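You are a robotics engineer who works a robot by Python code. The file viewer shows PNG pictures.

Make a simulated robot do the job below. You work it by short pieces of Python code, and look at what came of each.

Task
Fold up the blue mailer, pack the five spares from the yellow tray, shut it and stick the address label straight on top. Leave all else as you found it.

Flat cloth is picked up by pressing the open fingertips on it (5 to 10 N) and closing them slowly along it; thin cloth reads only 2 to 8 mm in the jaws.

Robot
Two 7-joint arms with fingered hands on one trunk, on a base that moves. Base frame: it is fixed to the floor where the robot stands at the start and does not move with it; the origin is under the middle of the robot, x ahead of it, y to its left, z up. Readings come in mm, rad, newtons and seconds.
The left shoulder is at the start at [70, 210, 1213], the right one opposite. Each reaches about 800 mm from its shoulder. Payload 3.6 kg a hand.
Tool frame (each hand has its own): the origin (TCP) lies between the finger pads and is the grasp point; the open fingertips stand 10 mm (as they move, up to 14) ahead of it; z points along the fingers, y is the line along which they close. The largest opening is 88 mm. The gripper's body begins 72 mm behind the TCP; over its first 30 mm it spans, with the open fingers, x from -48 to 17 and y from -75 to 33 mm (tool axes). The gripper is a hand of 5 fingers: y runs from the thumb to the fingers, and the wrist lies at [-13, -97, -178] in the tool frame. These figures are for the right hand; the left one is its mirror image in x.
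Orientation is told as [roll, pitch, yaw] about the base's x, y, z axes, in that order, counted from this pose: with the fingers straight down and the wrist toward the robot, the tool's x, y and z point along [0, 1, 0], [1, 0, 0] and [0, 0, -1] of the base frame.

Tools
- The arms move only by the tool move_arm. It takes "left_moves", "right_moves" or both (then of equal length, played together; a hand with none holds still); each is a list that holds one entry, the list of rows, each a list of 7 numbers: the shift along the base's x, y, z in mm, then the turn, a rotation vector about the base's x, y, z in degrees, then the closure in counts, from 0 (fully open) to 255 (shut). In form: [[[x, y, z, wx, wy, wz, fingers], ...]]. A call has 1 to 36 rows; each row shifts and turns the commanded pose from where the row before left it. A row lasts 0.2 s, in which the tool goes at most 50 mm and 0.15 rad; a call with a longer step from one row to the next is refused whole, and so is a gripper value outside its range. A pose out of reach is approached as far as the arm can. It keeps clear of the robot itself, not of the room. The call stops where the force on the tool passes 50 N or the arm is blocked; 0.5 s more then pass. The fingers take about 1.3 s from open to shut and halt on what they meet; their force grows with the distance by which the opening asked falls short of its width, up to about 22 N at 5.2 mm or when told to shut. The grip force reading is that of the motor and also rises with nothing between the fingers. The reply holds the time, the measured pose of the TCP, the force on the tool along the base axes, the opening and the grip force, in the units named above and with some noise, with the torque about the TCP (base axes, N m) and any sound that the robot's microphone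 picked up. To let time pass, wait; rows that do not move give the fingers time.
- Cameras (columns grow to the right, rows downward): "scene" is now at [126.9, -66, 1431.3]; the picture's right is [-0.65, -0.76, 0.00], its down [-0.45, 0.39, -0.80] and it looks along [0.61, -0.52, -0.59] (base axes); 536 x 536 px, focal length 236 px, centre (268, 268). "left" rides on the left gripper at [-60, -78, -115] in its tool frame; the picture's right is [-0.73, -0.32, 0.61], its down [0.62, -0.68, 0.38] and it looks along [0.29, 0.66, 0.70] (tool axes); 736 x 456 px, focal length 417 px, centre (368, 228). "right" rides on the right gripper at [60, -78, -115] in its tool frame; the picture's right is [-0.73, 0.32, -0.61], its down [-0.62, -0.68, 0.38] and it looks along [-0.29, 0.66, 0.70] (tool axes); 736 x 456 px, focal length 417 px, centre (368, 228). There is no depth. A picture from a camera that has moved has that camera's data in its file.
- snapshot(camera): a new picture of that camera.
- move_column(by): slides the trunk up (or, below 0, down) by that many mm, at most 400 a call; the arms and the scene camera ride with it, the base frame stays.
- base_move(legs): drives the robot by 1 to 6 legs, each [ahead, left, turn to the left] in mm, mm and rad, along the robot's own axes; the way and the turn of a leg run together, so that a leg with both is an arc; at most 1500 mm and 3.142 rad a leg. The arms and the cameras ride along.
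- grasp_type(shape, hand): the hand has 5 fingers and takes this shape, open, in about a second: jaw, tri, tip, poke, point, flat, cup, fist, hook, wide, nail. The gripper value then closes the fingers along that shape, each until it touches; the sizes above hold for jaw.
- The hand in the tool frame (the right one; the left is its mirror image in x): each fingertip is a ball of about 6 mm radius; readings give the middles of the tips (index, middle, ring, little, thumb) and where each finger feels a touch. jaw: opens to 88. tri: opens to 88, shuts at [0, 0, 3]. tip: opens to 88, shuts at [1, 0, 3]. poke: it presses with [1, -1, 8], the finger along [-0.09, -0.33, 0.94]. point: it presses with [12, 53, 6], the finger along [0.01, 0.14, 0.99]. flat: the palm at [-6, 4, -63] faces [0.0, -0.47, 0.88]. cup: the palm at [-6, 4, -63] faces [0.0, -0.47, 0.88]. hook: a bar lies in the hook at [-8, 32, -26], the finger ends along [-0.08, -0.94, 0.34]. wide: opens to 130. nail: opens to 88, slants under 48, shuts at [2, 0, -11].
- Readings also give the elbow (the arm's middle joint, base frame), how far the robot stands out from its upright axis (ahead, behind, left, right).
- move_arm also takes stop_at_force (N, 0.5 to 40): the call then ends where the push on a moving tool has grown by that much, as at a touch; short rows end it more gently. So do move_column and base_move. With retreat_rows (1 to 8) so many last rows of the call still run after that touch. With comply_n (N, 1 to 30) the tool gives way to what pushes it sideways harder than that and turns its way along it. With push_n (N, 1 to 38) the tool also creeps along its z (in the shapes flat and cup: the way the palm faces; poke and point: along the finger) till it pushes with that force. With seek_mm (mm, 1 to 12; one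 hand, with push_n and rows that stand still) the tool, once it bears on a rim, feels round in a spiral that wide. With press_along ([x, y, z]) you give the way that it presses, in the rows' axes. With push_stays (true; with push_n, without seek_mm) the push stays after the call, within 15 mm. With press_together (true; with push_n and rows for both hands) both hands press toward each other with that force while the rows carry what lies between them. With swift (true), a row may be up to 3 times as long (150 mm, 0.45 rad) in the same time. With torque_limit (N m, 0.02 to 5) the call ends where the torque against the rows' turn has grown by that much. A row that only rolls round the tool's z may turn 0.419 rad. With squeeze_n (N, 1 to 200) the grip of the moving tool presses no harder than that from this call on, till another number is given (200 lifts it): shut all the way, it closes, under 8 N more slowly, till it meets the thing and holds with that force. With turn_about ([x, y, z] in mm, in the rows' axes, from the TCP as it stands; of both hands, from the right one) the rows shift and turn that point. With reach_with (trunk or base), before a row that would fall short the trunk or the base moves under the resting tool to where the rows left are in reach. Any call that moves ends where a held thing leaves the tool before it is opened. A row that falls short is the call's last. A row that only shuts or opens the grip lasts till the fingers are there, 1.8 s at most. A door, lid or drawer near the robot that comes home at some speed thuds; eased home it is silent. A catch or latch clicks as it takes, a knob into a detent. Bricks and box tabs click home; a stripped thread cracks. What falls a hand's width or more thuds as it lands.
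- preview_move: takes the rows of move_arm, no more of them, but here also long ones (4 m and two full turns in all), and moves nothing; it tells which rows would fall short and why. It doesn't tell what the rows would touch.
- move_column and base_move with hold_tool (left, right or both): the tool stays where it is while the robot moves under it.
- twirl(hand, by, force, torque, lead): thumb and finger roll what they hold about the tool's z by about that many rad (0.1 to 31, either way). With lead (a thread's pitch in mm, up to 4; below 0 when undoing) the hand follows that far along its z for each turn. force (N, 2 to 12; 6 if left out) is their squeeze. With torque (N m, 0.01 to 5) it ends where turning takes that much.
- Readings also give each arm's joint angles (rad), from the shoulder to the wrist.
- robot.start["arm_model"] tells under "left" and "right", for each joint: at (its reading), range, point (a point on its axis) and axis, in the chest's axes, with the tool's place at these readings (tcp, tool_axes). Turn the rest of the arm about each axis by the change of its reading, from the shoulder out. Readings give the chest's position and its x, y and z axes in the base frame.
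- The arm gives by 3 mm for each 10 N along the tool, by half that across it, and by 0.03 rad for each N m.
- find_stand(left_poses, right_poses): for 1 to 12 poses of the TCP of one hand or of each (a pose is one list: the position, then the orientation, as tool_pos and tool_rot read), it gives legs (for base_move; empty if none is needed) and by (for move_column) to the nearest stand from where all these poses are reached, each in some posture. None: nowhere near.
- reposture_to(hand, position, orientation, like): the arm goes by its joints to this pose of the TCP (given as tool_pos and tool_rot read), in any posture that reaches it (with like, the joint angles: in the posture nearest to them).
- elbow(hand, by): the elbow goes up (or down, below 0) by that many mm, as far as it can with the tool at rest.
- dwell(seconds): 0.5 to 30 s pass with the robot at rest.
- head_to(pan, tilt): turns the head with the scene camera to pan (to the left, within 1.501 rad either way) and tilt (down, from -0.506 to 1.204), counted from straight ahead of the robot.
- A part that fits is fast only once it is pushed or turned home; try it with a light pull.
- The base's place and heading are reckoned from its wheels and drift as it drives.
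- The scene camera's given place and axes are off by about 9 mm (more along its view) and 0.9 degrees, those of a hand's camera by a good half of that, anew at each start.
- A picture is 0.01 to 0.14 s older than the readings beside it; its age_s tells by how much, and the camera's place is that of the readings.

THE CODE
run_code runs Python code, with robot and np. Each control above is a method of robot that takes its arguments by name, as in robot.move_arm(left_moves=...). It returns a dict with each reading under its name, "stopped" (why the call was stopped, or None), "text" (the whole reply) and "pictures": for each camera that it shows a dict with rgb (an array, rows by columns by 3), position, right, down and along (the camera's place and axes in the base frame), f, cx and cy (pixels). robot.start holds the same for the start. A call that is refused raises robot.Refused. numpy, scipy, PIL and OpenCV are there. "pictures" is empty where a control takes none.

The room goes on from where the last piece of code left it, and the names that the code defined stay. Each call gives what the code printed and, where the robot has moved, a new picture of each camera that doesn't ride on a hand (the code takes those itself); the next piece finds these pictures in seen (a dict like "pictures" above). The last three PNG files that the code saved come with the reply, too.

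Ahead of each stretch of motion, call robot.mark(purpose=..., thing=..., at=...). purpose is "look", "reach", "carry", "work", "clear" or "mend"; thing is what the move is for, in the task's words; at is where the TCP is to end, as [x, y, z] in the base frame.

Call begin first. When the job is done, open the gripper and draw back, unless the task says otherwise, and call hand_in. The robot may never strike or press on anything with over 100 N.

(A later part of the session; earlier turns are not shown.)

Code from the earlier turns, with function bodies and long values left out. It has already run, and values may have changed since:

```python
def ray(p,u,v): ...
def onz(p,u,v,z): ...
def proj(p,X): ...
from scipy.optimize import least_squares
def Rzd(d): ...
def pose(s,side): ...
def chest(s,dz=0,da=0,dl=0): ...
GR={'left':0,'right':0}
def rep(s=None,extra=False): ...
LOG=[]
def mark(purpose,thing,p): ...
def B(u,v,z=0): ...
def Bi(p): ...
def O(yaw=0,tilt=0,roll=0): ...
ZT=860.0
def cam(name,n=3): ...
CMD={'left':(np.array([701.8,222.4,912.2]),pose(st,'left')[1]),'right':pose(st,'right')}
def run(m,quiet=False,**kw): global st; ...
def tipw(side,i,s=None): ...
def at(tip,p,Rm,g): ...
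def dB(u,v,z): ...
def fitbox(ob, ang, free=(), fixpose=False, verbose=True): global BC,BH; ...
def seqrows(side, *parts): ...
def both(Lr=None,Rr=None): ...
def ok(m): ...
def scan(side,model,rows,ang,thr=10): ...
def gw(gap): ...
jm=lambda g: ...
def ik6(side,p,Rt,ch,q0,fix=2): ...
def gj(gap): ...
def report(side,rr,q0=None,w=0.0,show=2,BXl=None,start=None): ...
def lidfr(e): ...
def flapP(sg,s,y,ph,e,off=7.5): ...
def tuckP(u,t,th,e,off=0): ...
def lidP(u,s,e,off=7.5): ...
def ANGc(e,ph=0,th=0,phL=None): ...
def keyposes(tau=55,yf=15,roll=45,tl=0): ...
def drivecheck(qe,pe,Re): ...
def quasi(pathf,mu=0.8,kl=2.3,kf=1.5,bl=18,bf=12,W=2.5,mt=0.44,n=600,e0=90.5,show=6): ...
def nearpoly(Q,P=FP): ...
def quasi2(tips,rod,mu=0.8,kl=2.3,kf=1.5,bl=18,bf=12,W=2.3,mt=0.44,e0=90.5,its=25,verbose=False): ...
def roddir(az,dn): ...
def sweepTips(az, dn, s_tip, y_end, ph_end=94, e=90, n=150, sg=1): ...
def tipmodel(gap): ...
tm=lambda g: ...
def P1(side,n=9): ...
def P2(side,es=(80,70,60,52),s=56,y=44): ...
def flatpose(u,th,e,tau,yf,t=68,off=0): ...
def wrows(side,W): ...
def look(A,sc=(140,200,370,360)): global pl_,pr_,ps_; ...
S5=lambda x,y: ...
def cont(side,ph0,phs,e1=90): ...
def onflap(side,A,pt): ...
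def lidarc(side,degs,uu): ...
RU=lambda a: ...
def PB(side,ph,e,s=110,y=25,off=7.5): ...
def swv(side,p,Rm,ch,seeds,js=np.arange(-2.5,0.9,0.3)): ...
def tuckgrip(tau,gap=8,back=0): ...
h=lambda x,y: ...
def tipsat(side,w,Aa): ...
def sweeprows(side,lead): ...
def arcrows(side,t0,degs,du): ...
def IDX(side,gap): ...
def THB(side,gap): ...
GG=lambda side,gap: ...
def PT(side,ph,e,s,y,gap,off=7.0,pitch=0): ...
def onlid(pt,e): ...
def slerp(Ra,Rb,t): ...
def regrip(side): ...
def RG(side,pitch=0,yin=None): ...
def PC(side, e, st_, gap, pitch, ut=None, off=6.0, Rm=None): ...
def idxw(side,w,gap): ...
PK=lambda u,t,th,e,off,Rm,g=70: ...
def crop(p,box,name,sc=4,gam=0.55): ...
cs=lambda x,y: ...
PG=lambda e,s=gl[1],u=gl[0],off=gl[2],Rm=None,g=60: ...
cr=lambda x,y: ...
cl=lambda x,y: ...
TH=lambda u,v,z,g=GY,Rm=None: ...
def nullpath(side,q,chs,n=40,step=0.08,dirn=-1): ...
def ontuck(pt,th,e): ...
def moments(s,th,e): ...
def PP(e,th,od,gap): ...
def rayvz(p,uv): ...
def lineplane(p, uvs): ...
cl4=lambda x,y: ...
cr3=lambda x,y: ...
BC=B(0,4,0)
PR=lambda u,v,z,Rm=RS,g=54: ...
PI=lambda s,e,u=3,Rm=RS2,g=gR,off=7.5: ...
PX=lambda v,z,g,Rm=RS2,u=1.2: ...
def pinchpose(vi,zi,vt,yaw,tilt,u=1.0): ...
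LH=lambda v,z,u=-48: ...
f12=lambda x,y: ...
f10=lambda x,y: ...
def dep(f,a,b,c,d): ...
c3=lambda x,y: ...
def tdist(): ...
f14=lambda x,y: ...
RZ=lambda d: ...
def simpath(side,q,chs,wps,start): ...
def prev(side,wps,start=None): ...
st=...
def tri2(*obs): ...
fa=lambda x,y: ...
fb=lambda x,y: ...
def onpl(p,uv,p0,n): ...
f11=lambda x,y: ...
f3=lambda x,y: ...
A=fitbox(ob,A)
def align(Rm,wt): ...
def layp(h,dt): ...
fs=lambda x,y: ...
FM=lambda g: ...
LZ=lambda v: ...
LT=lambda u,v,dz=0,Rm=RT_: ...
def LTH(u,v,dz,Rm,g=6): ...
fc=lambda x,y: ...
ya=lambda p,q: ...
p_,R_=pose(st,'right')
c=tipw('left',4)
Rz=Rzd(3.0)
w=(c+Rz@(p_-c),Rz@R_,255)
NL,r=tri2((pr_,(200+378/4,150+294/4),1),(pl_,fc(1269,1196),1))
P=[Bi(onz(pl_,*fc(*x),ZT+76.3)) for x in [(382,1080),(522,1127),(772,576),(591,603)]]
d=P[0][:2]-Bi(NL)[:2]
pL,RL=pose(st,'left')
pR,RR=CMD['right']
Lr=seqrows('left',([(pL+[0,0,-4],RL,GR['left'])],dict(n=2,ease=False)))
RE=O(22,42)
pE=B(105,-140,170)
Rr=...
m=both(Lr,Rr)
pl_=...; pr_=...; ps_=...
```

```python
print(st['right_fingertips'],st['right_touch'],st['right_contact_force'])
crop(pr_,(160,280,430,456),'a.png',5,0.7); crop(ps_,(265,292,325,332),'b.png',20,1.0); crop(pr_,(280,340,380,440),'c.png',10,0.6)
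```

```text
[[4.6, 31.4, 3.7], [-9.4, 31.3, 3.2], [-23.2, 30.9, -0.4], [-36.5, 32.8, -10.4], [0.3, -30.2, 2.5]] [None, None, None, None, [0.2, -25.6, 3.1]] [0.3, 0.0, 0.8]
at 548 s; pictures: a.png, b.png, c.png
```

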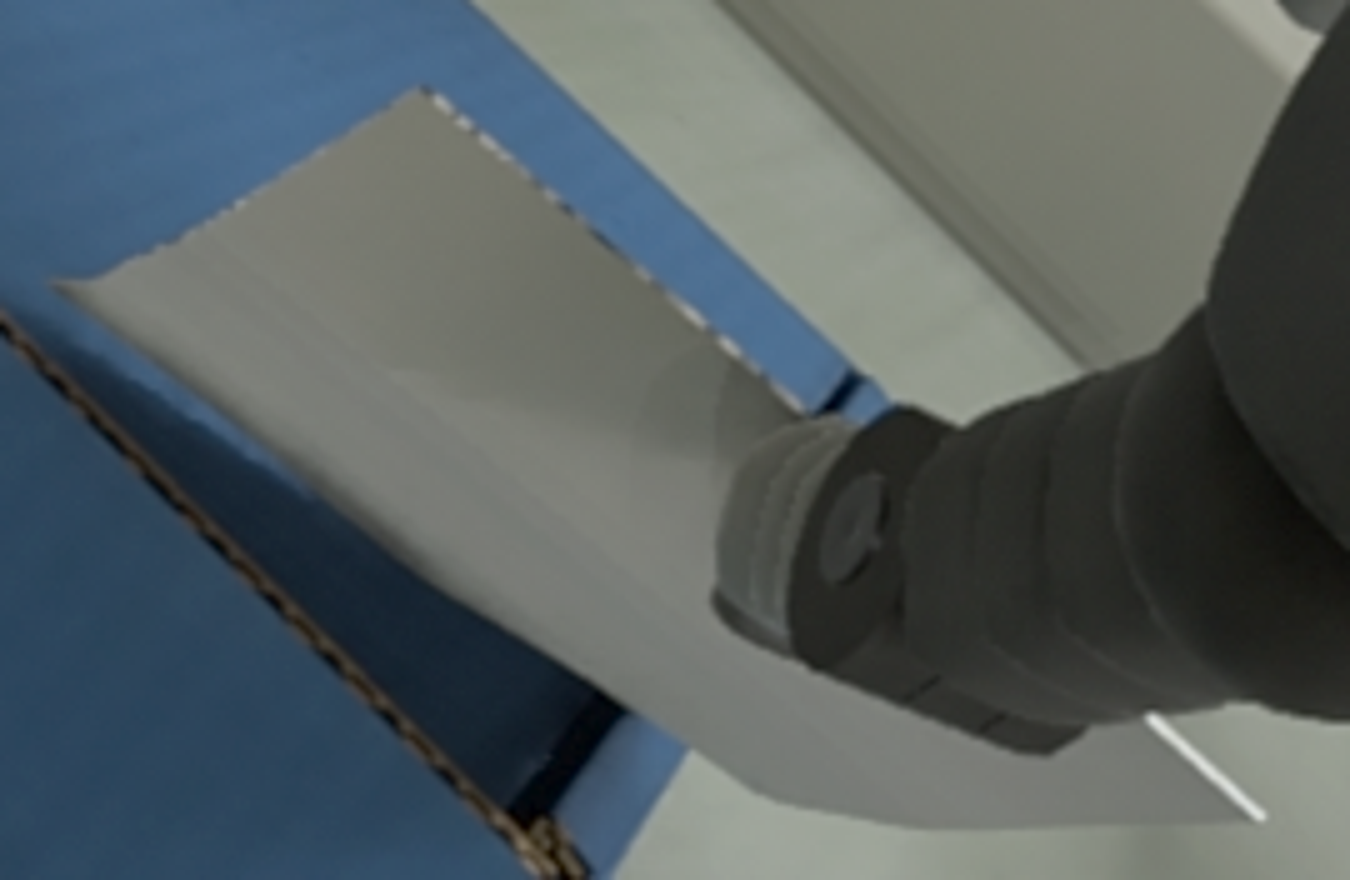

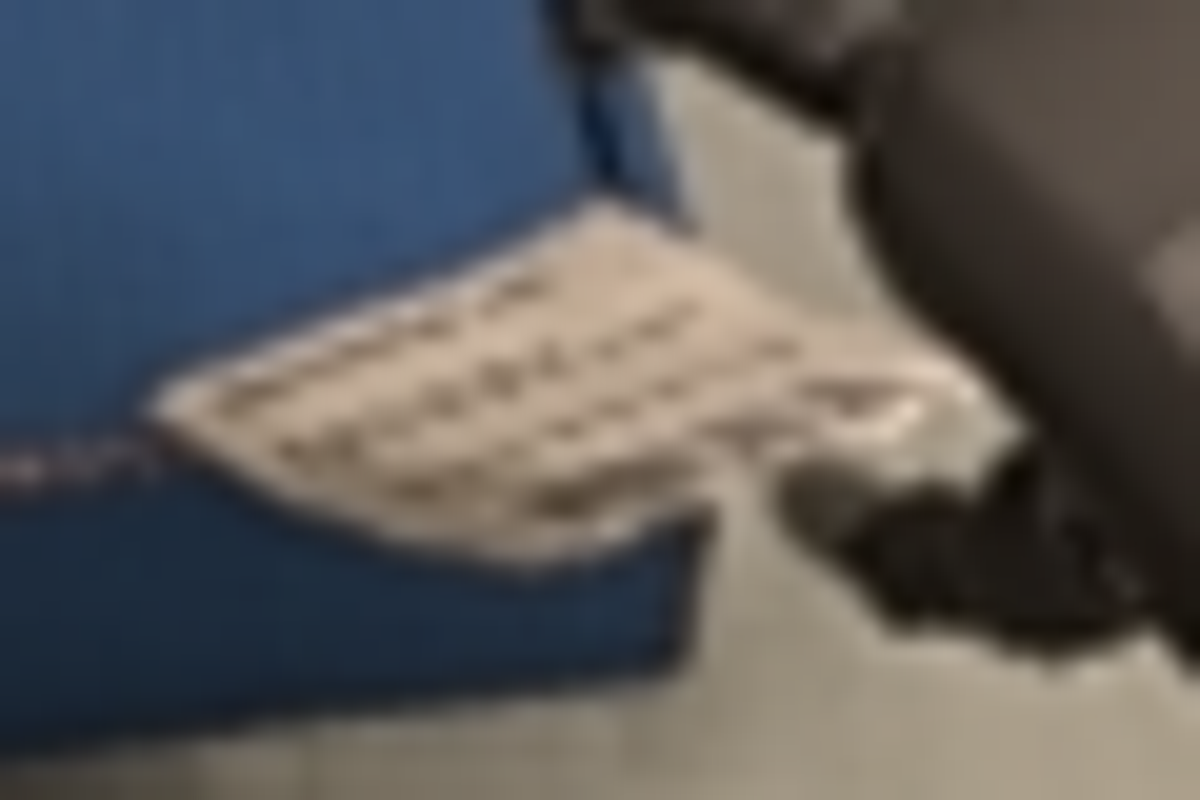

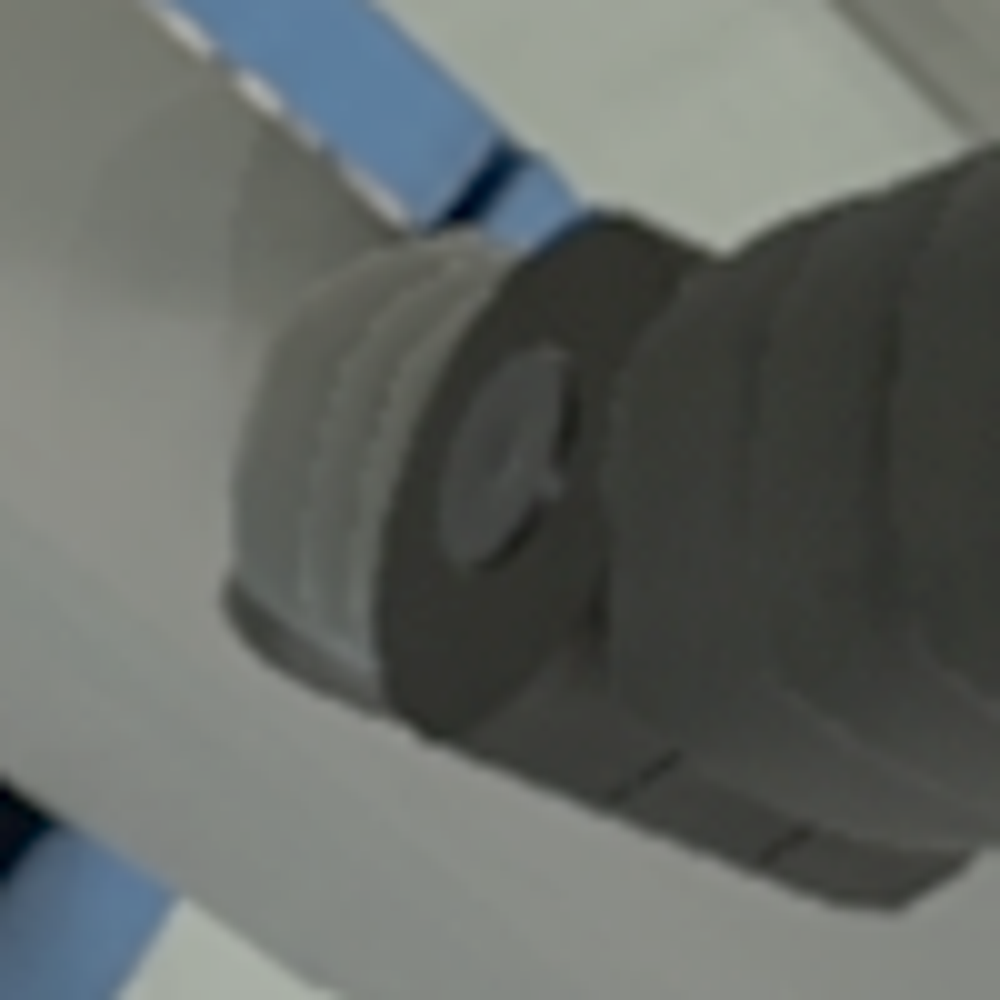

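```python
g5=lambda x,y:(160+x/5,280+y/5); s20=lambda x,y:(265+x/20,292+y/20)
h2=lambda x,y:(x/2,y/2)
ob=[(ps_,(120.5,77,77),fs(907,220)),(ps_,(-120.5,-77,77),fs(130,712)),(ps_,(-120.5,-77,0),fs(165,853)),(ps_,(120.5,-77,0),fs(993,752)),(pl_,(120.5,77,77),fc(736,319)),(pr_,(-11,-76,76.5),h2(176,540)),(pr_,(11,-76,76.5),h2(234,603)),(pr_,(-120.5,77,77),h2(284,345))]
A=fitbox(ob,A)
NL,r1=tri2((pr_,g5(425,88),4),(ps_,s20(535,575),1)); NR,r2=tri2((pr_,g5(1268,820),4),(ps_,s20(975,375),1)); FL,r3=tri2((pr_,g5(52,283),4),(ps_,s20(140,412),1))
for x,r in ((NL,r1),(NR,r2),(FL,r3)): print(Bi(x),r)
wv=(NR-NL)/np.linalg.norm(NR-NL); print(np.linalg.norm(NR-NL),Bi(BC+wv)); FR=FL+76*wv
print('FR',Bi(FR),(proj(ps_,FR)-[265,292])*20,(proj(pr_,FR)-[160,280])*5,'thumb',Bi(tipw('right',4)))
for x in [(535,575),(400,552),(270,495),(140,412)]: print('L',Bi(onpl(ps_,s20(*x),NL,wv)))
for x in [(1268,820),(930,828),(770,797),(690,750)]: print('R',Bi(onpl(pr_,g5(*x),NR,wv)))
print(Bi(tipw('left',4)))
```

```text
BC [724.8 152.4 860. ] BH 7.6 {'front': 90.2, 'back': 90, 'earBR': 90, 'earFR': 90, 'outR': 90, 'inR': 180, 'lid': 92, 'earBL': 90, 'earFL': 90, 'outL': 90, 'inL': 180, 'dustR': 90, 'dustL': 90, 'tuck': 88} res [-0.7 -0.6  1.   1.   2.5  2.1 -0.2  1.9  4.   0.1  0.8 -1.7  1.8 -3.2  0.1 -2.9]
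[  73.3 -147.1  150.5] [0.6, 2.2]
[ 141.3 -127.4  146.4] [2.6, 10.6]
[ 40.3 -67.1  75.4] [0.6, 2.4]
70.88043064898444 [ 1.   0.3 -0.1]
FR [113.2 -46.   70.9] [630.7 236.2] [600.4 728.1] thumb [ 111.  -139.   147.2]
L [  72.4 -145.   145. ]
L [  63.  -119.4  112.6]
L [ 52.6 -89.7  83.2]
L [ 40.8 -54.9  54.5]
R [ 142.6 -131.7  148.2]
R [ 133.2 -105.4  118.9]
R [125.9 -83.9  99.8]
R [119.8 -65.6  87.3]
[-8.6 61.  84.4]
at 548 s; pictures: none, as the robot has not moved
```

```python
def edge_on_thumb(p,s,uv1,uv2):
    p_,R_=pose(s,'right'); o,d1=ray(p,*uv1); _,d2=ray(p,*uv2); n=R_.T@np.cross(d1,d2); o=R_.T@(o-p_)
    t=np.array(s['right_touch'][4]); z=o[2]-(n[0]*(t[0]-o[0])+n[1]*(t[1]-o[1]))/n[2]
    # 76 mm long edge through that point
    c=np.array([t[0],t[1],z]); a=R_.T@d1; b=R_.T@d2
    def f(x): 
        P1=o+x[0]*a; P2=o+x[1]*b; w=(P2-P1); tt=(c-P1)@w/(w@w); return np.r_[np.linalg.norm(w)-76,P1+tt*w-c]
    x=least_squares(f,[140/np.linalg.norm(a),160/np.linalg.norm(b)]).x
    return z,t,o+x[0]*a,o+x[1]*b
print(edge_on_thumb(pr_,st,g5(425,88),g5(1268,820)))
pr2=cam('right',5); crop(pr2,(150,300,330,456),'a.png',7,0.5)
```

```text
(np.float64(6.937807931561991), array([  0.2, -25.6,   3.1]), array([ 37. , -20.8,   7.9]), array([-38.3, -30.6,   5.9]))
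at 548 s; pictures: a.png
```

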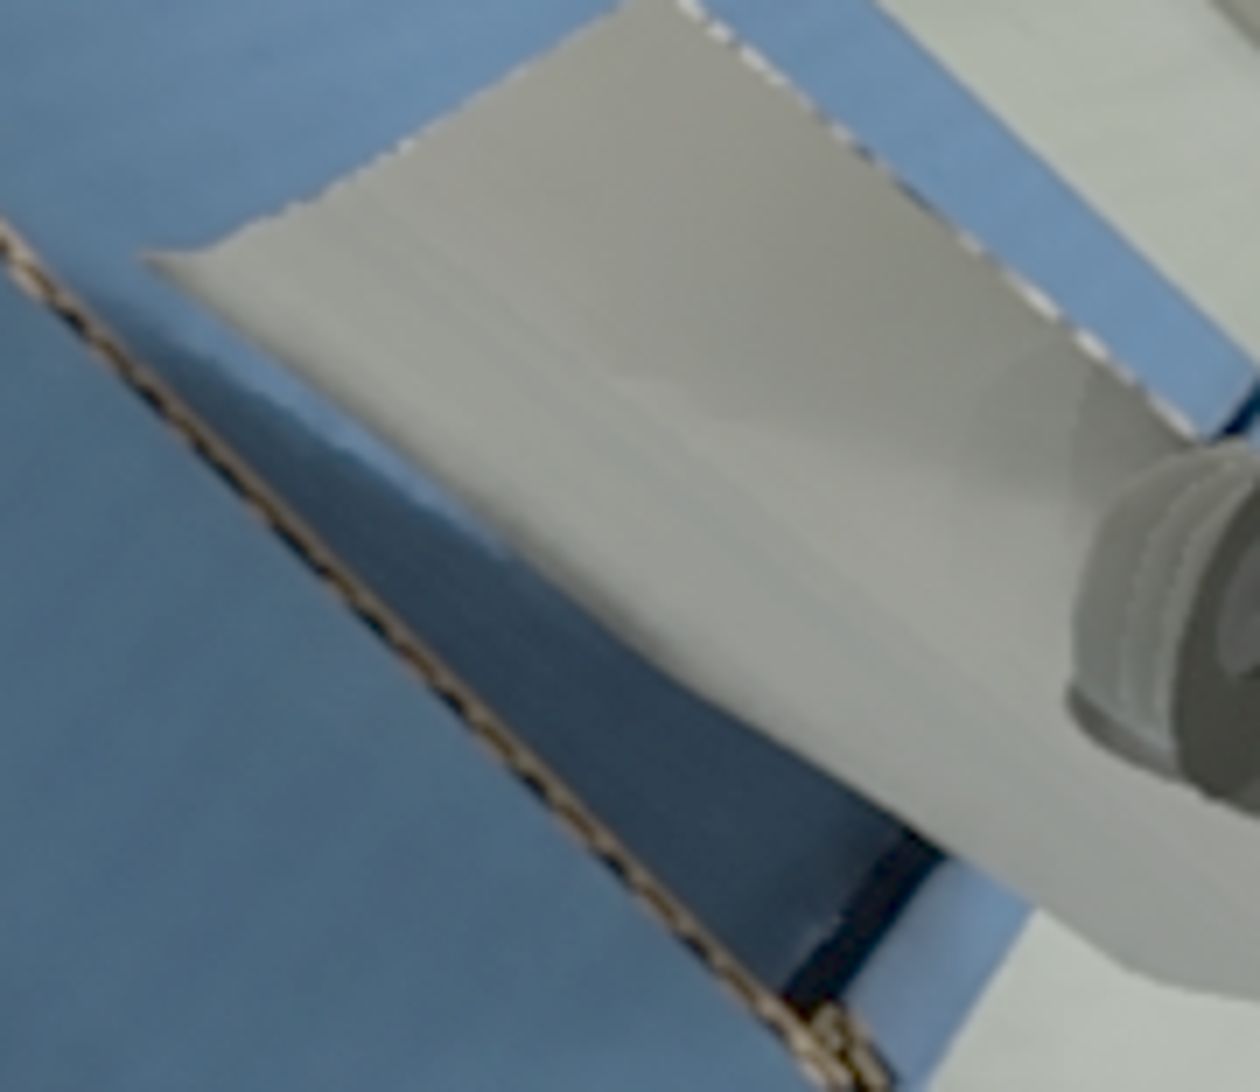

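```python
p_,R_=pose(st,'right'); CMD['right']=(p_,R_); GT=GR['right']; THt=np.array([0.3,-30.2,2.5])
TR=lambda u,v,z,Rm: at(THt,B(u,v,z),Rm,GT)
t0=Bi(tipw('right',4))
R1=O(18,52)@RZ(-4)
w=TR(t0[0]-6,t0[1]+10,t0[2]+22,R1)
Rr=seqrows('right',([w],dict(n=6)))
report('right',Rr,show=3)
mark('mend','address label',w[0])
run(both(None,Rr),stop_at_force=3)
print(st['right_fingertips'][4],Bi(tipw('right',4)))
pr_=cam('right',3); ps_=cam('scene',5)
crop(pr_,(100,200,500,456),'a.png',3,0.6); crop(ps_,(230,250,350,350),'b.png',10,1.0)
```

```text
2 [ 622.   37. 1042.] [ 0.3  0.9 -0.8  2.3  2.7  0.6 -2. ] e0 m0.15 elb [ 293. -311. 1083.] card 256(22) lid-arm 177 hand 73(3) wall 528
5 [ 625.   40. 1054.] [ 0.2  0.8 -0.8  2.3  2.6  0.6 -1.9] e0 m0.23 elb [ 284. -301. 1069.] card 262(22) lid-arm 177 hand 78(12) wall 527
min card, box-arm, box-hand, wall [251. 176.  64. 528.]
  cmd-meas right [ 0.1  0.3 -0.2]
t 550.2 stopped: None
  left [790.4 164.5 950.9] yaw -35.4 tilt 22.2 roll 0.1 F [-1.  -3.7  9.5] gap 7.1 gf 0.1 q [1.58, 0.4, -2.28, 1.4, -0.26, -0.31, 2.18]
  right [ 624.9   39.7 1054.7] yaw 32.3 tilt 51.5 roll -5.2 F [-0.1 -0.2 -0.2] gap 48.7 gf 0.0 q [0.26, 0.88, -0.85, 2.29, 2.55, 0.59, -1.87]
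  > left_touch: [-, -, -, -, [-3.4, -12.0, 10.4]]
  > right_touch: [-, -, -, -, [0.1, -26.0, 2.2]]
  > right joints allow a turn about the tool's z of: [1.571, -4.538]
  > stops so far: 1, the hardest at 52 N
[0.3, -32.0, 1.6] [ 106.1 -130.9  168.6]
at 550 s; pictures: scene, a.png, b.png
```

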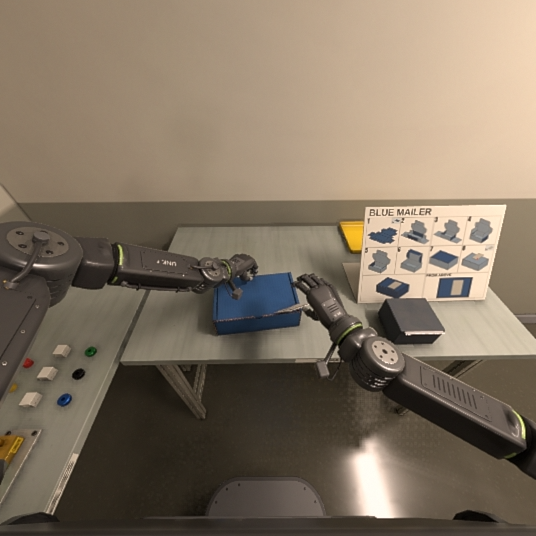

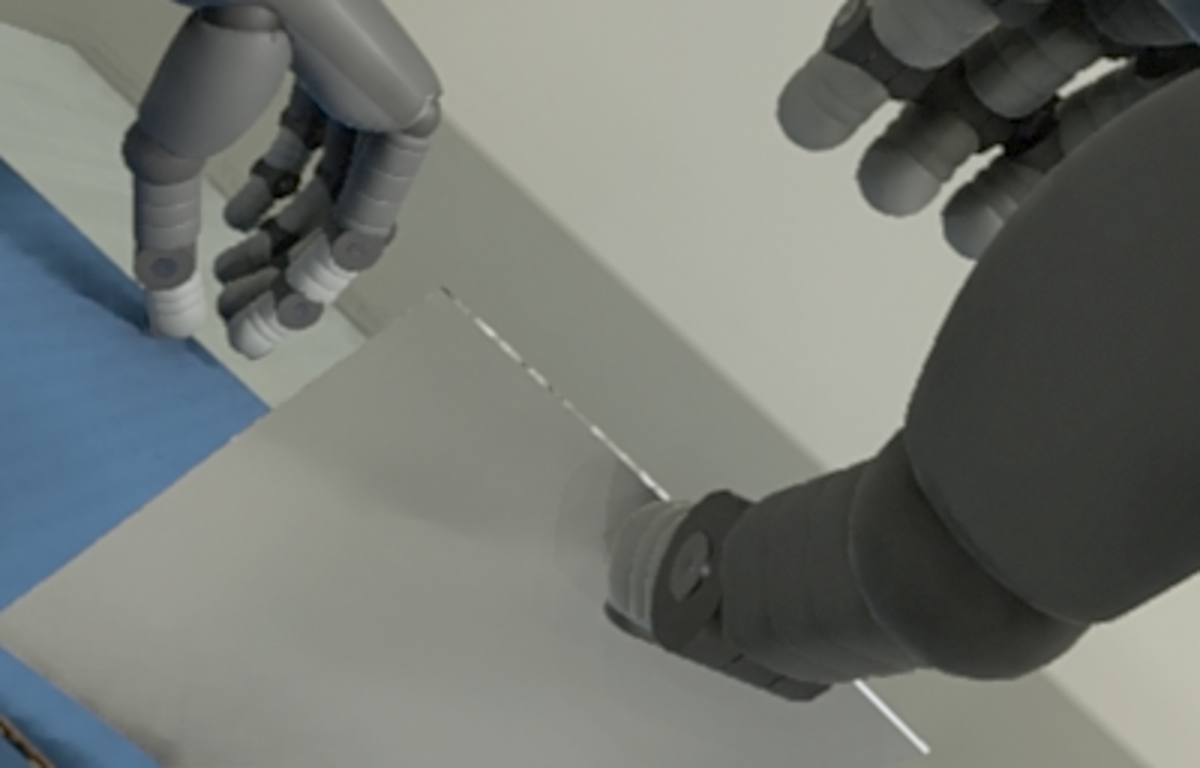

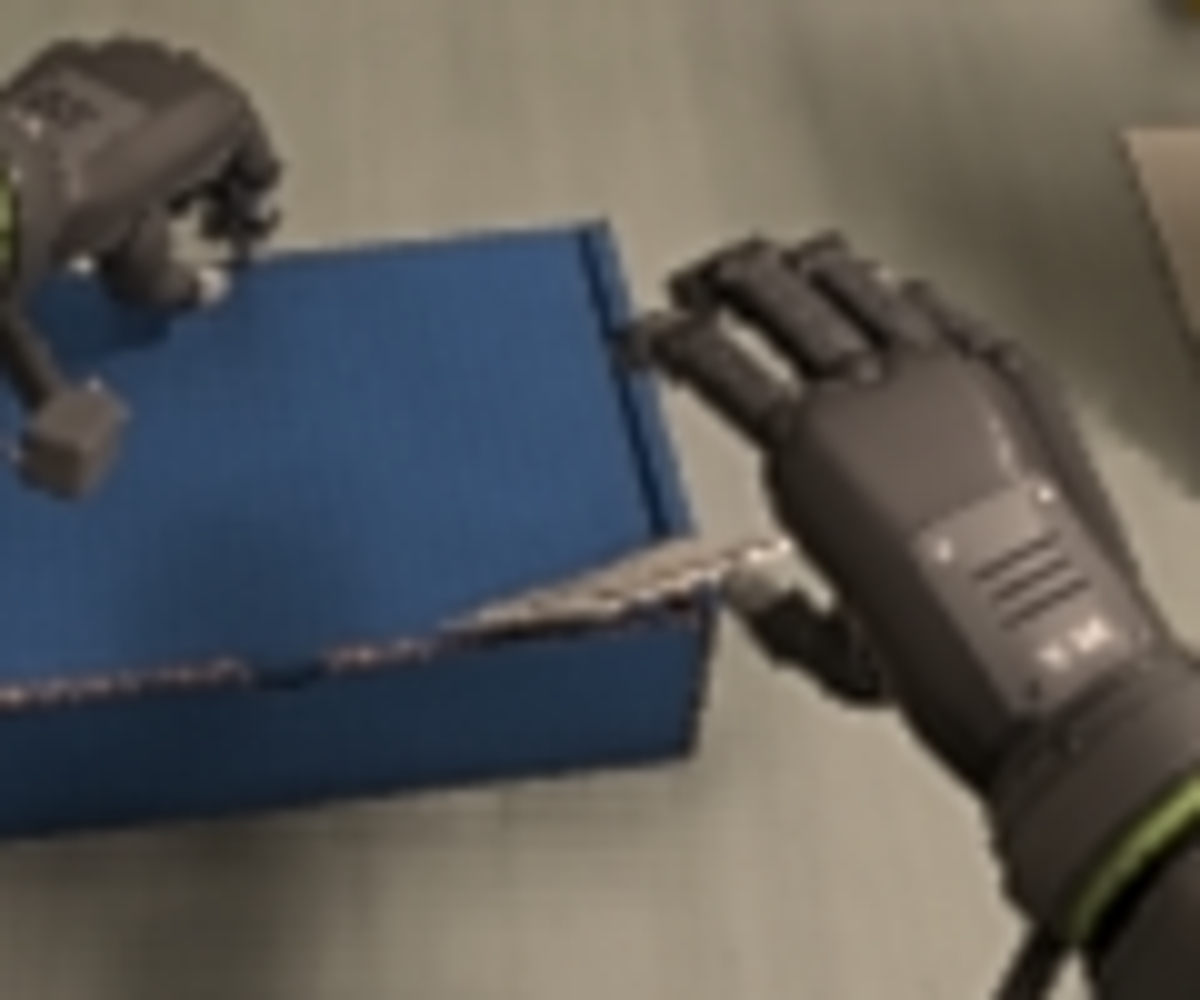

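```python
crop(pr_,(50,270,450,456),'a.png',4,0.7); crop(ps_,(268,296,318,322),'b.png',24,1.0)
q3=lambda x,y:(100+x/3,200+y/3)
z,t,NLt,NRt=edge_on_thumb(pr_,st,q3(443,288),q3(930,750)); print(z,t,NLt,NRt)
p_,R_=pose(st,'right'); NL=p_+R_@NLt; NR=p_+R_@NRt; wv=(NR-NL)/np.linalg.norm(NR-NL); print(Bi(NL),Bi(NR))
for x in [(443,288),(270,410),(100,540),(-8,625)]: print(Bi(onpl(pr_,q3(*x),NL,wv)))
```

```text
8.079195274074408 [  0.1 -26.    2.2] [ 35.7 -19.6   9.2] [-39.  -33.    6.9]
[  67.9 -130.7  171.7] [ 141.8 -113.7  166.8]
[  67.9 -130.7  171.7]
[ 50.6 -67.9 128. ]
[21.  36.7 43.2]
[-14.9 161.9 -63.5]
at 550 s; pictures: a.png, b.png
```

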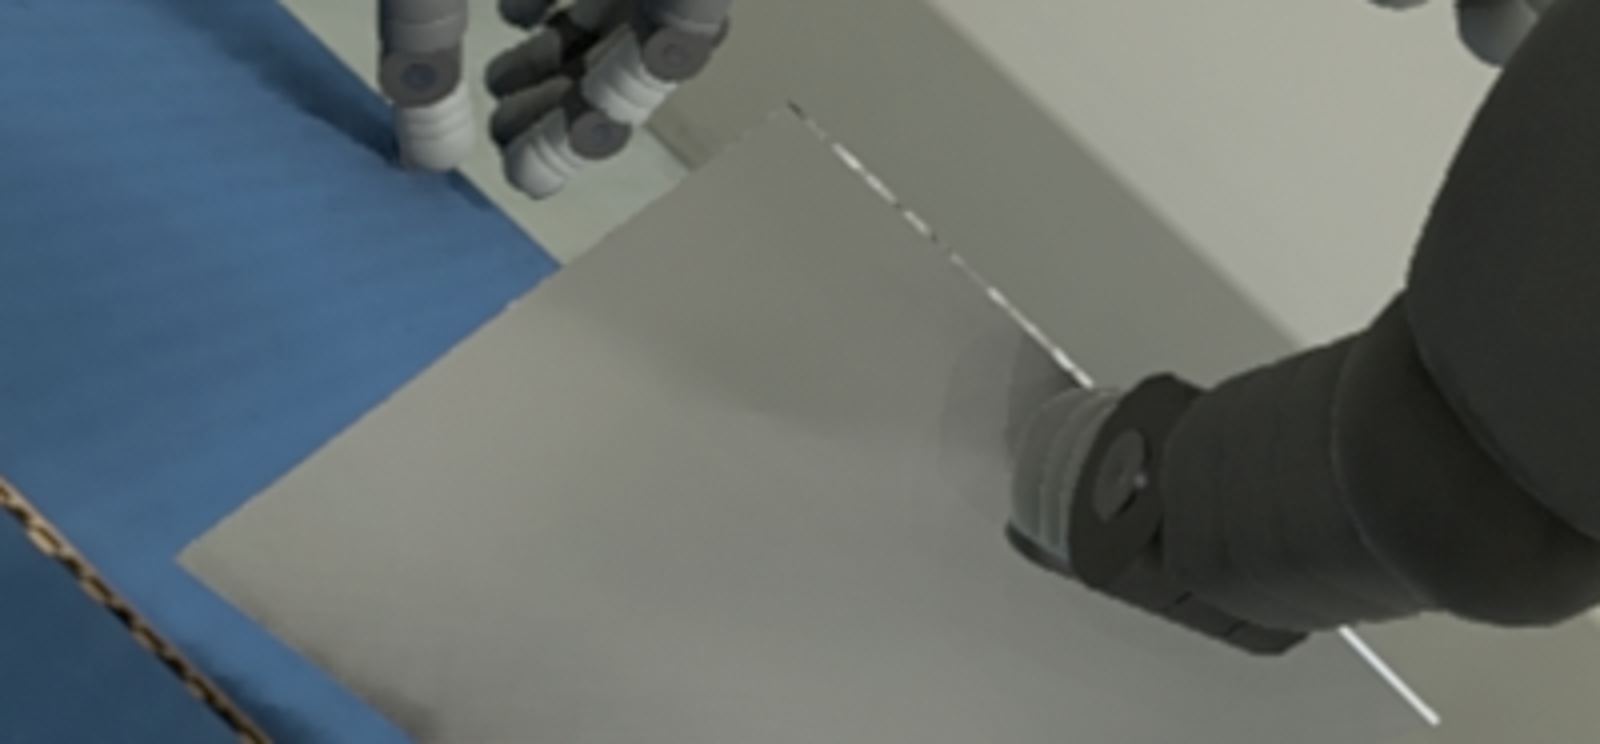

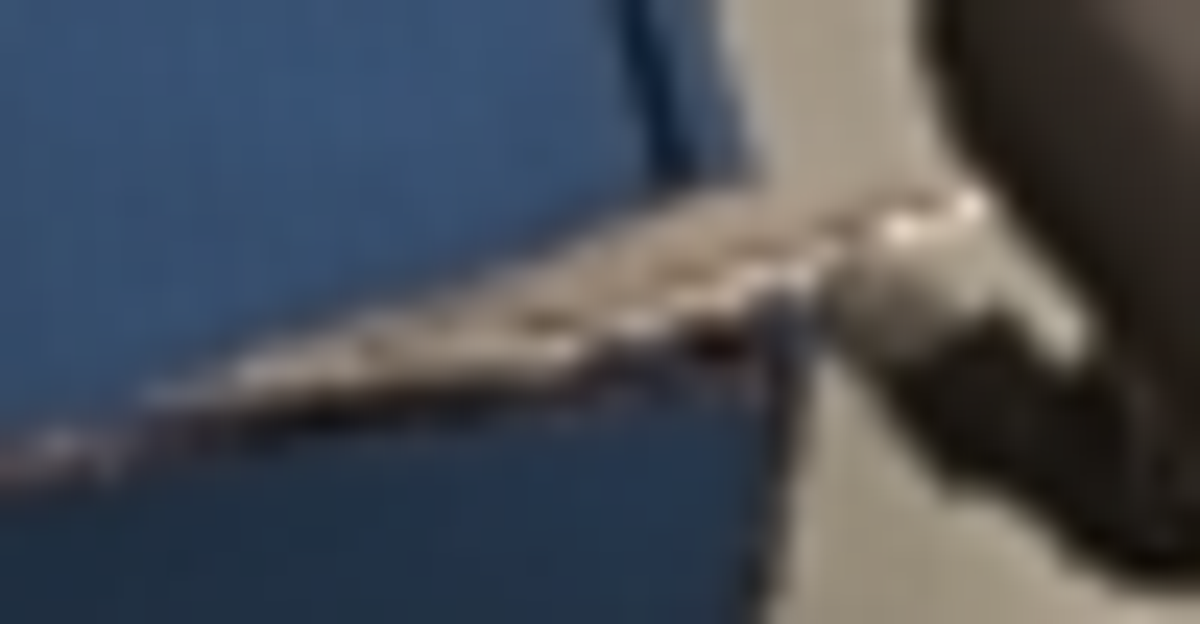

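```python
q4=lambda x,y:(50+x/4,270+y/4); s24=lambda x,y:(268+x/24,296+y/24)
FL,r=tri2((pr_,q4(177,559),4),(ps_,s24(140,405),1)); print(Bi(FL),r,np.linalg.norm(FL-NL))
NL2,r=tri2((pr_,q4(790,102),4),(ps_,s24(560,358),1)); print(Bi(NL2),r,np.linalg.norm(FL-NL2))
FR=FL+76*wv; print(Bi(FR),(proj(ps_,FR)-[268,296])*24)
print(R_.T@(FL-p_),R_.T@(NL2-p_))
```

```text
[ 42.6 -74.1  81.3] [0.1, 0.4] 109.56343873014487
[  69.3 -137.3  173.3] [0.4, 1.6] 114.76998493381593
[116.5 -57.1  76.4] [739.6 233.4]
[ 44.6 -51.7 113.5] [ 36.7 -22.4   2.8]
at 550 s; pictures: none, as the robot has not moved
```

```python
chs=chest(st); FT=np.array([6,88,-16.])
for yaw,tilt in [(-58,12),(-58,18),(-66,15),(-75,15)]:
    out=[]
    for uv in [(-4,30),(46,30),(21,0),(46,-35),(-4,-35)]:
        w=at(FT,B(*uv,83),O(yaw,tilt),0); q,e,mg,pts=ik6('left',w[0],w[1],chs,[1.6,0.4,-2.25,1.6,0,-0.4,2.0]); out.append(np.round(q[3:],1).tolist()+([] if e<0.01 else ['X']))
    q,e,mg,pts=ik6('left',B(-105,25,150),O(yaw,tilt),chs,[1.6,0.4,-2.25,1.6,0,-0.4,2.0])
    print(yaw,tilt,out,'standby',np.round(q,1),round(e,3))
```

```text
-58 12 [[1.6, 0.1, -0.1, 1.4], [1.6, 0.2, -0.2, 1.5], [1.7, 0.1, -0.2, 1.5], [1.8, 0.0, -0.4, 1.6], [1.9, 0.0, -0.3, 1.5]] standby [ 1.8  0.7 -2.2  1.6 -1.   0.2  2.7] 0.002
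-58 18 [[1.6, -1.0, -0.2, 2.5], [1.5, -0.6, -0.2, 2.2], [1.7, -0.5, -0.3, 2.1], [1.8, -0.4, -0.4, 1.9], [1.8, -0.5, -0.3, 1.9]] standby [ 1.7  0.8 -2.2  1.6 -0.5  0.1  2.1] 0.001
-66 15 [[1.5, 0.4, 0.1, 1.1], [1.4, 0.7, 0.1, 0.9], [1.6, -1.4, -0.0, 2.9], [1.7, -0.3, -0.2, 1.8], [1.8, -0.6, -0.1, 2.0]] standby [ 1.7  0.7 -2.2  1.5 -0.3  0.3  1.9] 0.0
-75 15 [[1.3, 0.1, 0.4, 1.3], [1.3, 0.2, 0.3, 1.3], [1.5, 0.2, 0.2, 1.2], [1.6, 0.4, 0.1, 1.0], [1.6, 0.1, 0.2, 1.2]] standby [ 1.7  0.7 -2.2  1.4 -0.2  0.5  1.7] 0.0
at 550 s; pictures: none, as the robot has not moved
```

```python
CMD['left']=pose(st,'left'); pL,RL=CMD['left']
for tcp,yaw,tilt in [((-135,45,150),-70,15),((-130,35,145),-65,15),((-135,55,150),-75,15)]:
    RSB=O(yaw,tilt); SB=B(*tcp)
    Lr=seqrows('left',([(pL+[0,0,14],RL,gw(20)),(SB,RSB,gw(100))],dict(vmax=36)))
    q,_=report('left',Lr,show=100)
    w=at(FT,B(21,10,83),O(-78,15),0); print(simpath('left',q,chs,[(w[0]+[0,0,25],w[1]),w],(SB,RSB)))
    print('tips',Bi(SB+RSB@FT))
```

```text
6 [ 752.  292. 1010.] [ 1.6  0.8 -2.1  1.4 -0.5  0.5  1.9] e0 m0.51 elb [ 456.  534. 1276.] card 427(13) lid-arm 149 hand 59(0) wall 379
min card, box-arm, box-hand, wall [320.  42.  13. 357.]
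(array([ 1.3,  0.6, -2. ,  1.3, -0.5,  0.4,  1.7]), np.float64(0.4769463398564797), np.float64(3.8131724593878115e-13), array([ 474.1,  494.5, 1207.5]))
tips [-61.1  78.3 188.2]
6 [ 742.  286. 1005.] [ 1.7  0.8 -2.2  1.5 -0.4  0.4  1.9] e0 m0.41 elb [ 452.  538. 1287.] card 422(13) lid-arm 135 hand 53(0) wall 388
min card, box-arm, box-hand, wall [320.  41.  13. 358.]
(array([ 1.3,  0.6, -2. ,  1.3, -0.5,  0.4,  1.7]), np.float64(0.40466460713164976), np.float64(4.43961293735052e-13), array([ 474.5,  494.2, 1208.4]))
tips [-59.3  74.6 183.2]
6 [ 761.  293. 1010.] [ 1.6  0.7 -2.   1.2 -0.5  0.7  1.8] e0 m0.59 elb [ 464.  523. 1264.] card 426(13) lid-arm 155 hand 61(0) wall 371
min card, box-arm, box-hand, wall [320.  43.  14. 355.]
(array([ 1.3,  0.6, -2. ,  1.3, -0.5,  0.4,  1.7]), np.float64(0.5294744835642935), np.float64(3.410605131648481e-13), array([ 473.5,  494.9, 1206.3]))
tips [-58.4  81.7 188.2]
at 550 s; pictures: none, as the robot has not moved
```

```python
RSB=O(-70,15); SB=B(-128,42,148)
Lr=seqrows('left',([(pL+[0,2,14],RL,gw(20)),(SB,RSB,gw(110))],dict(vmax=36)))
mark('mend','address label',SB)
run(both(Lr,None),quiet=True)
st=robot.grasp_type(shape='flat',hand='left'); LOG.append(st); GR['left']=0; rep()
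print(st['left_fingertips'])
pr_=cam('right',3); ps_=cam('scene',5); pl_=cam('left',3)
crop(pr_,(0,0,736,456),'a.png',2,0.6); crop(ps_,(170,225,350,350),'b.png',7,1.0); crop(pl_,(0,0,736,456),'c.png',2,0.7)
```

```text
t 553.3 stopped: None
  left [ 748.3  287.3 1004.9] yaw -62.2 tilt 14.6 roll 0.1 F [-0.9 -0.2  0. ] gap 80.7 gf 0.0 q [1.64, 0.78, -2.1, 1.4, -0.42, 0.47, 1.85]
  right [ 625.7   41.8 1054.5] yaw 32.2 tilt 51.4 roll -5.2 F [0.7 0.3 0.3] gap 48.7 gf 0.0 q [0.26, 0.88, -0.85, 2.29, 2.55, 0.59, -1.87]
  > right_touch: [-, -, -, -, [-0.5, -25.9, 2.9]]
  > stops so far: 1, the hardest at 52 N
[[-9.5, 79.8, -20.5], [10.3, 88.0, -15.3], [27.4, 79.2, -17.7], [45.4, 61.8, -27.3], [-44.0, 42.5, -39.8]]
at 553 s; pictures: scene, a.png, b.png, c.png
```

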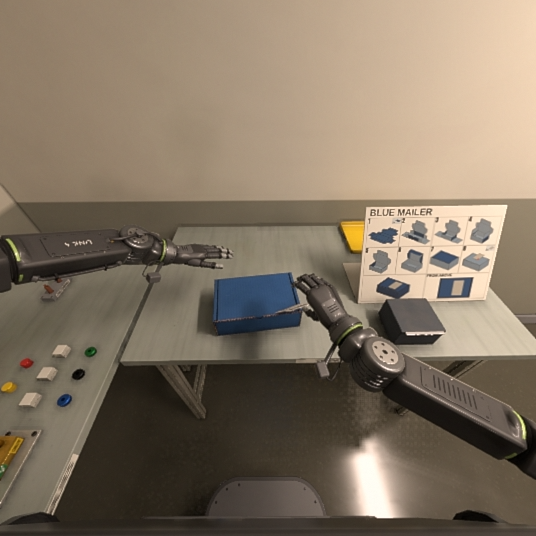

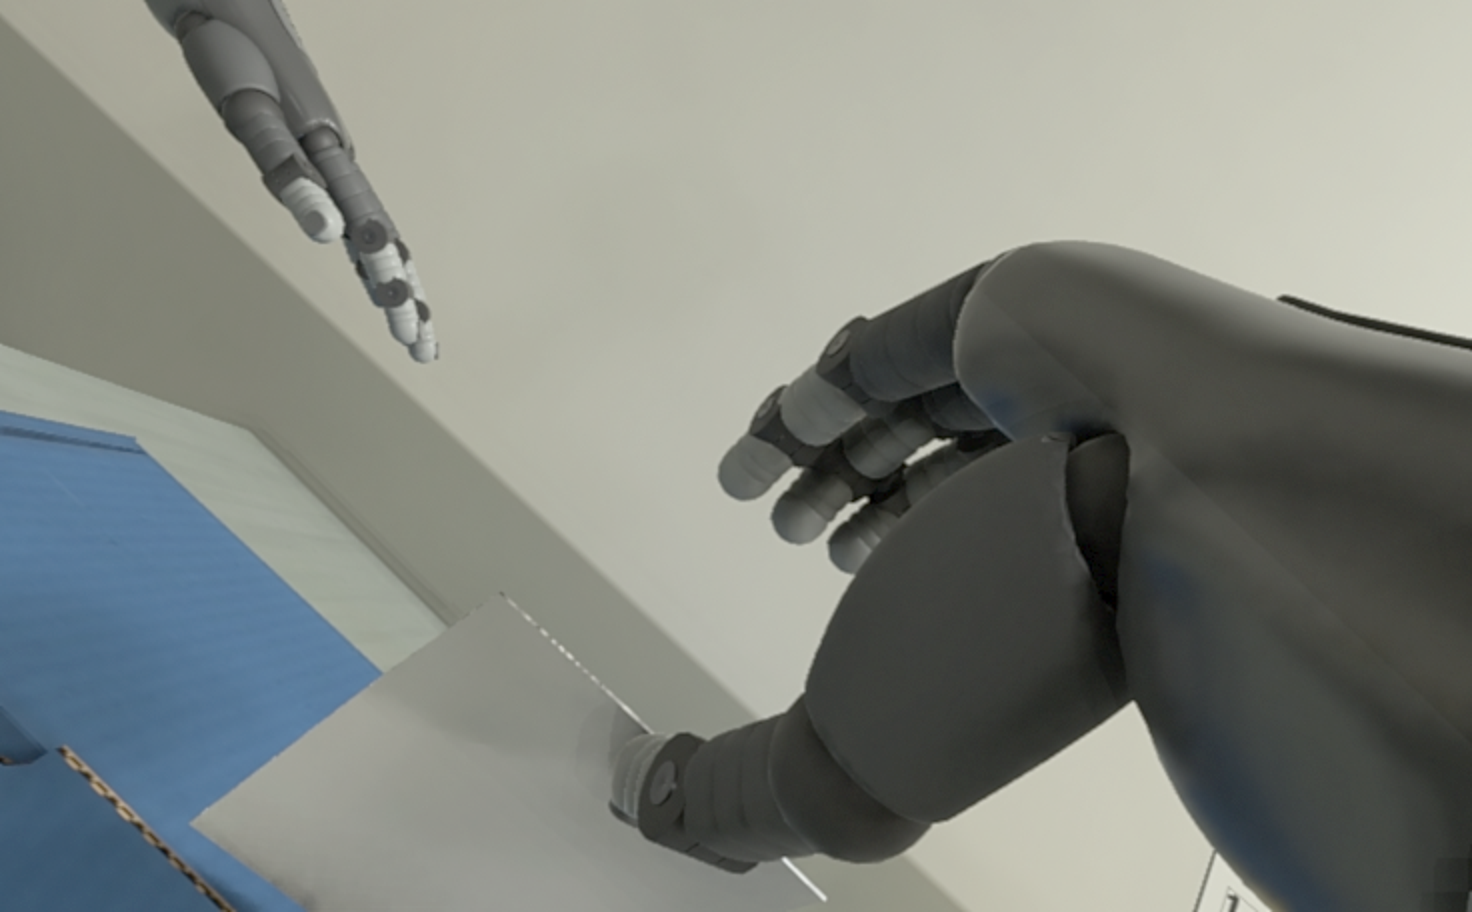

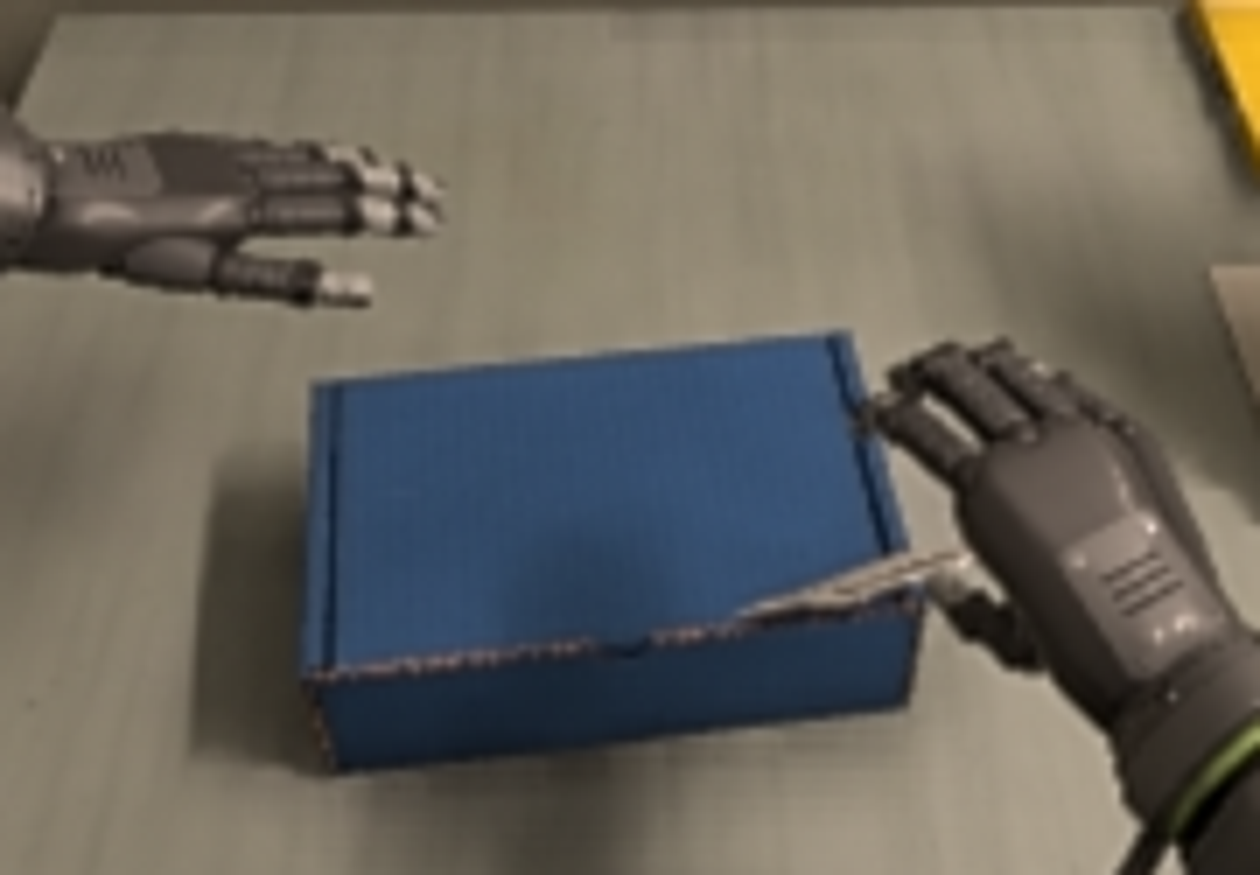

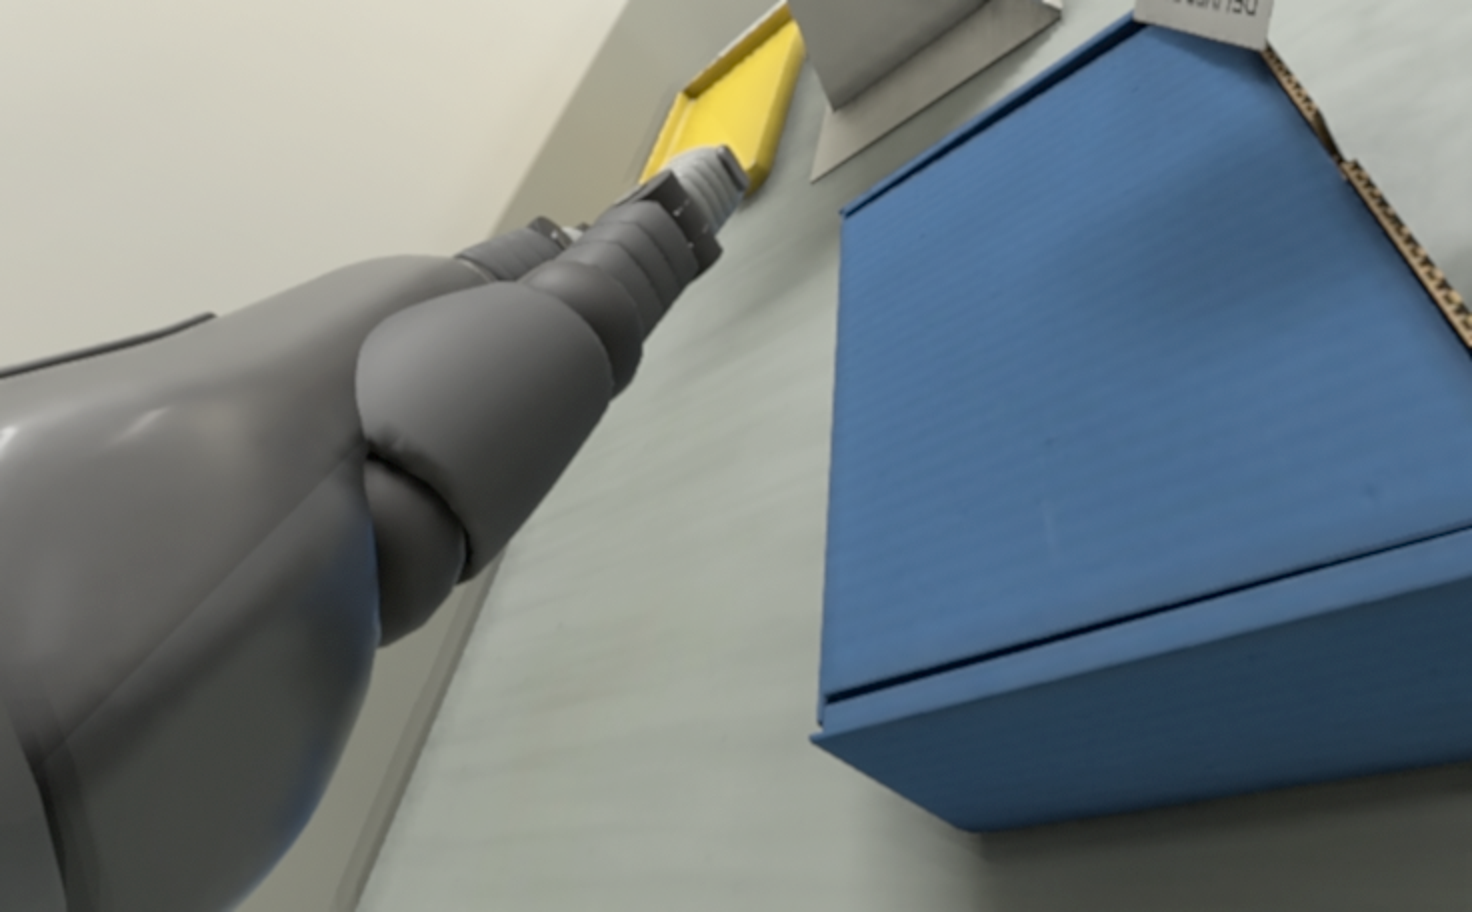

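```python
f7=lambda x,y:(170+x/7,225+y/7)
ob=[(ps_,(-120.5,77,77),f7(312,381)),(ps_,(120.5,77,77),f7(851,331)),(ps_,(-120.5,-77,77),f7(300,680)),(ps_,(-120.5,-77,0),f7(328,772)),(ps_,(120.5,-77,0),f7(908,705)),(pl_,(120.5,77,77),h2(840,210)),(pl_,(-120.5,77,77),h2(810,738)),(pl_,(-120.5,77,0),h2(965,830)),(pl_,(-11,-76,76.5),h2(1345,166))]
A=fitbox(ob,A)
p_,R_=pose(st,'right'); CMD['right']=(p_,R_); THt=np.array(st['right_fingertips'][4]); t0=Bi(tipw('right',4))
R2=O(5,68)@RZ(-7.5)
w1=TR(t0[0]-10,t0[1]+12,t0[2]+18,slerp(R_,R2,0.3)); w2=TR(21,-28,195,R2)
Rr=seqrows('right',([w1,w2],dict(vmax=20,wmax=3)))
report('right',Rr,show=4); m=both(None,Rr); mark('mend','address label',w2[0])
if ok(m):
    run(m)
    pr_=cam('right',3); ps_=cam('scene',5); pl_=cam('left',3)
    crop(pr_,(0,0,736,456),'a.png',2,0.6); crop(ps_,(170,225,350,350),'b.png',7,1.0); crop(pl_,(0,0,736,456),'c.png',2,0.7)
```

```text
BC [726.9 154.1 860. ] BH 6.8 {'front': 90.2, 'back': 90, 'earBR': 90, 'earFR': 90, 'outR': 90, 'inR': 180, 'lid': 92, 'earBL': 90, 'earFL': 90, 'outL': 90, 'inL': 180, 'dustR': 90, 'dustL': 90, 'tuck': 88} res [ 0.4 -1.8 -1.8 -1.1  0.2 -2.7  0.8  0.3 -1.8  1.3 -0.3 -1.5 -1.2 -0.3  1.7  1.2 -0.  -0.7]
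3 [ 643.   61. 1077.] [ 0.3  0.7 -0.8  2.2  2.4  0.7 -1.9] e0 m0.27 elb [ 301. -269. 1049.] card 277(22) lid-arm 166 hand 72(12) wall 514
7 [ 690.  113. 1085.] [ 0.3  0.4 -0.9  2.   2.1  0.7 -1.9] e0 m0.50 elb [ 331. -189. 1013.] card 298(22) lid-arm 118 hand 55(12) wall 472
9 [ 710.  136. 1085.] [ 0.4  0.3 -0.9  1.9  2.   0.6 -1.8] e0 m0.63 elb [ 343. -156. 1007.] card 310(22) lid-arm 97 hand 56(13) wall 453
min card, box-arm, box-hand, wall [266.  97.  56. 454.]
10 rows: every row is in reach
  cmd-meas right [0.1 1.9 0.1]
t 556.7 stopped: None
  left [ 748.3  286.5 1004.9] yaw -62.3 tilt 14.8 roll 0.1 F [-0.5  0.1 -0.3] gap 80.7 gf 0.1 q [1.64, 0.78, -2.1, 1.41, -0.43, 0.47, 1.86]
  right [ 709.8  134.1 1085.1] yaw 31.6 tilt 66.9 roll -18.2 F [ 0.5 -0.6  0.4] gap 50.7 gf 0.1 q [0.36, 0.32, -0.88, 1.9, 2.02, 0.65, -1.83]
  > right_touch: [-, -, -, -, [-1.3, -26.4, 3.4]]
  > right joints allow a turn about the tool's z of: [0.873, -1.92]
  > stops so far: 1, the hardest at 52 N
at 557 s; pictures: scene, a.png, b.png, c.png
```

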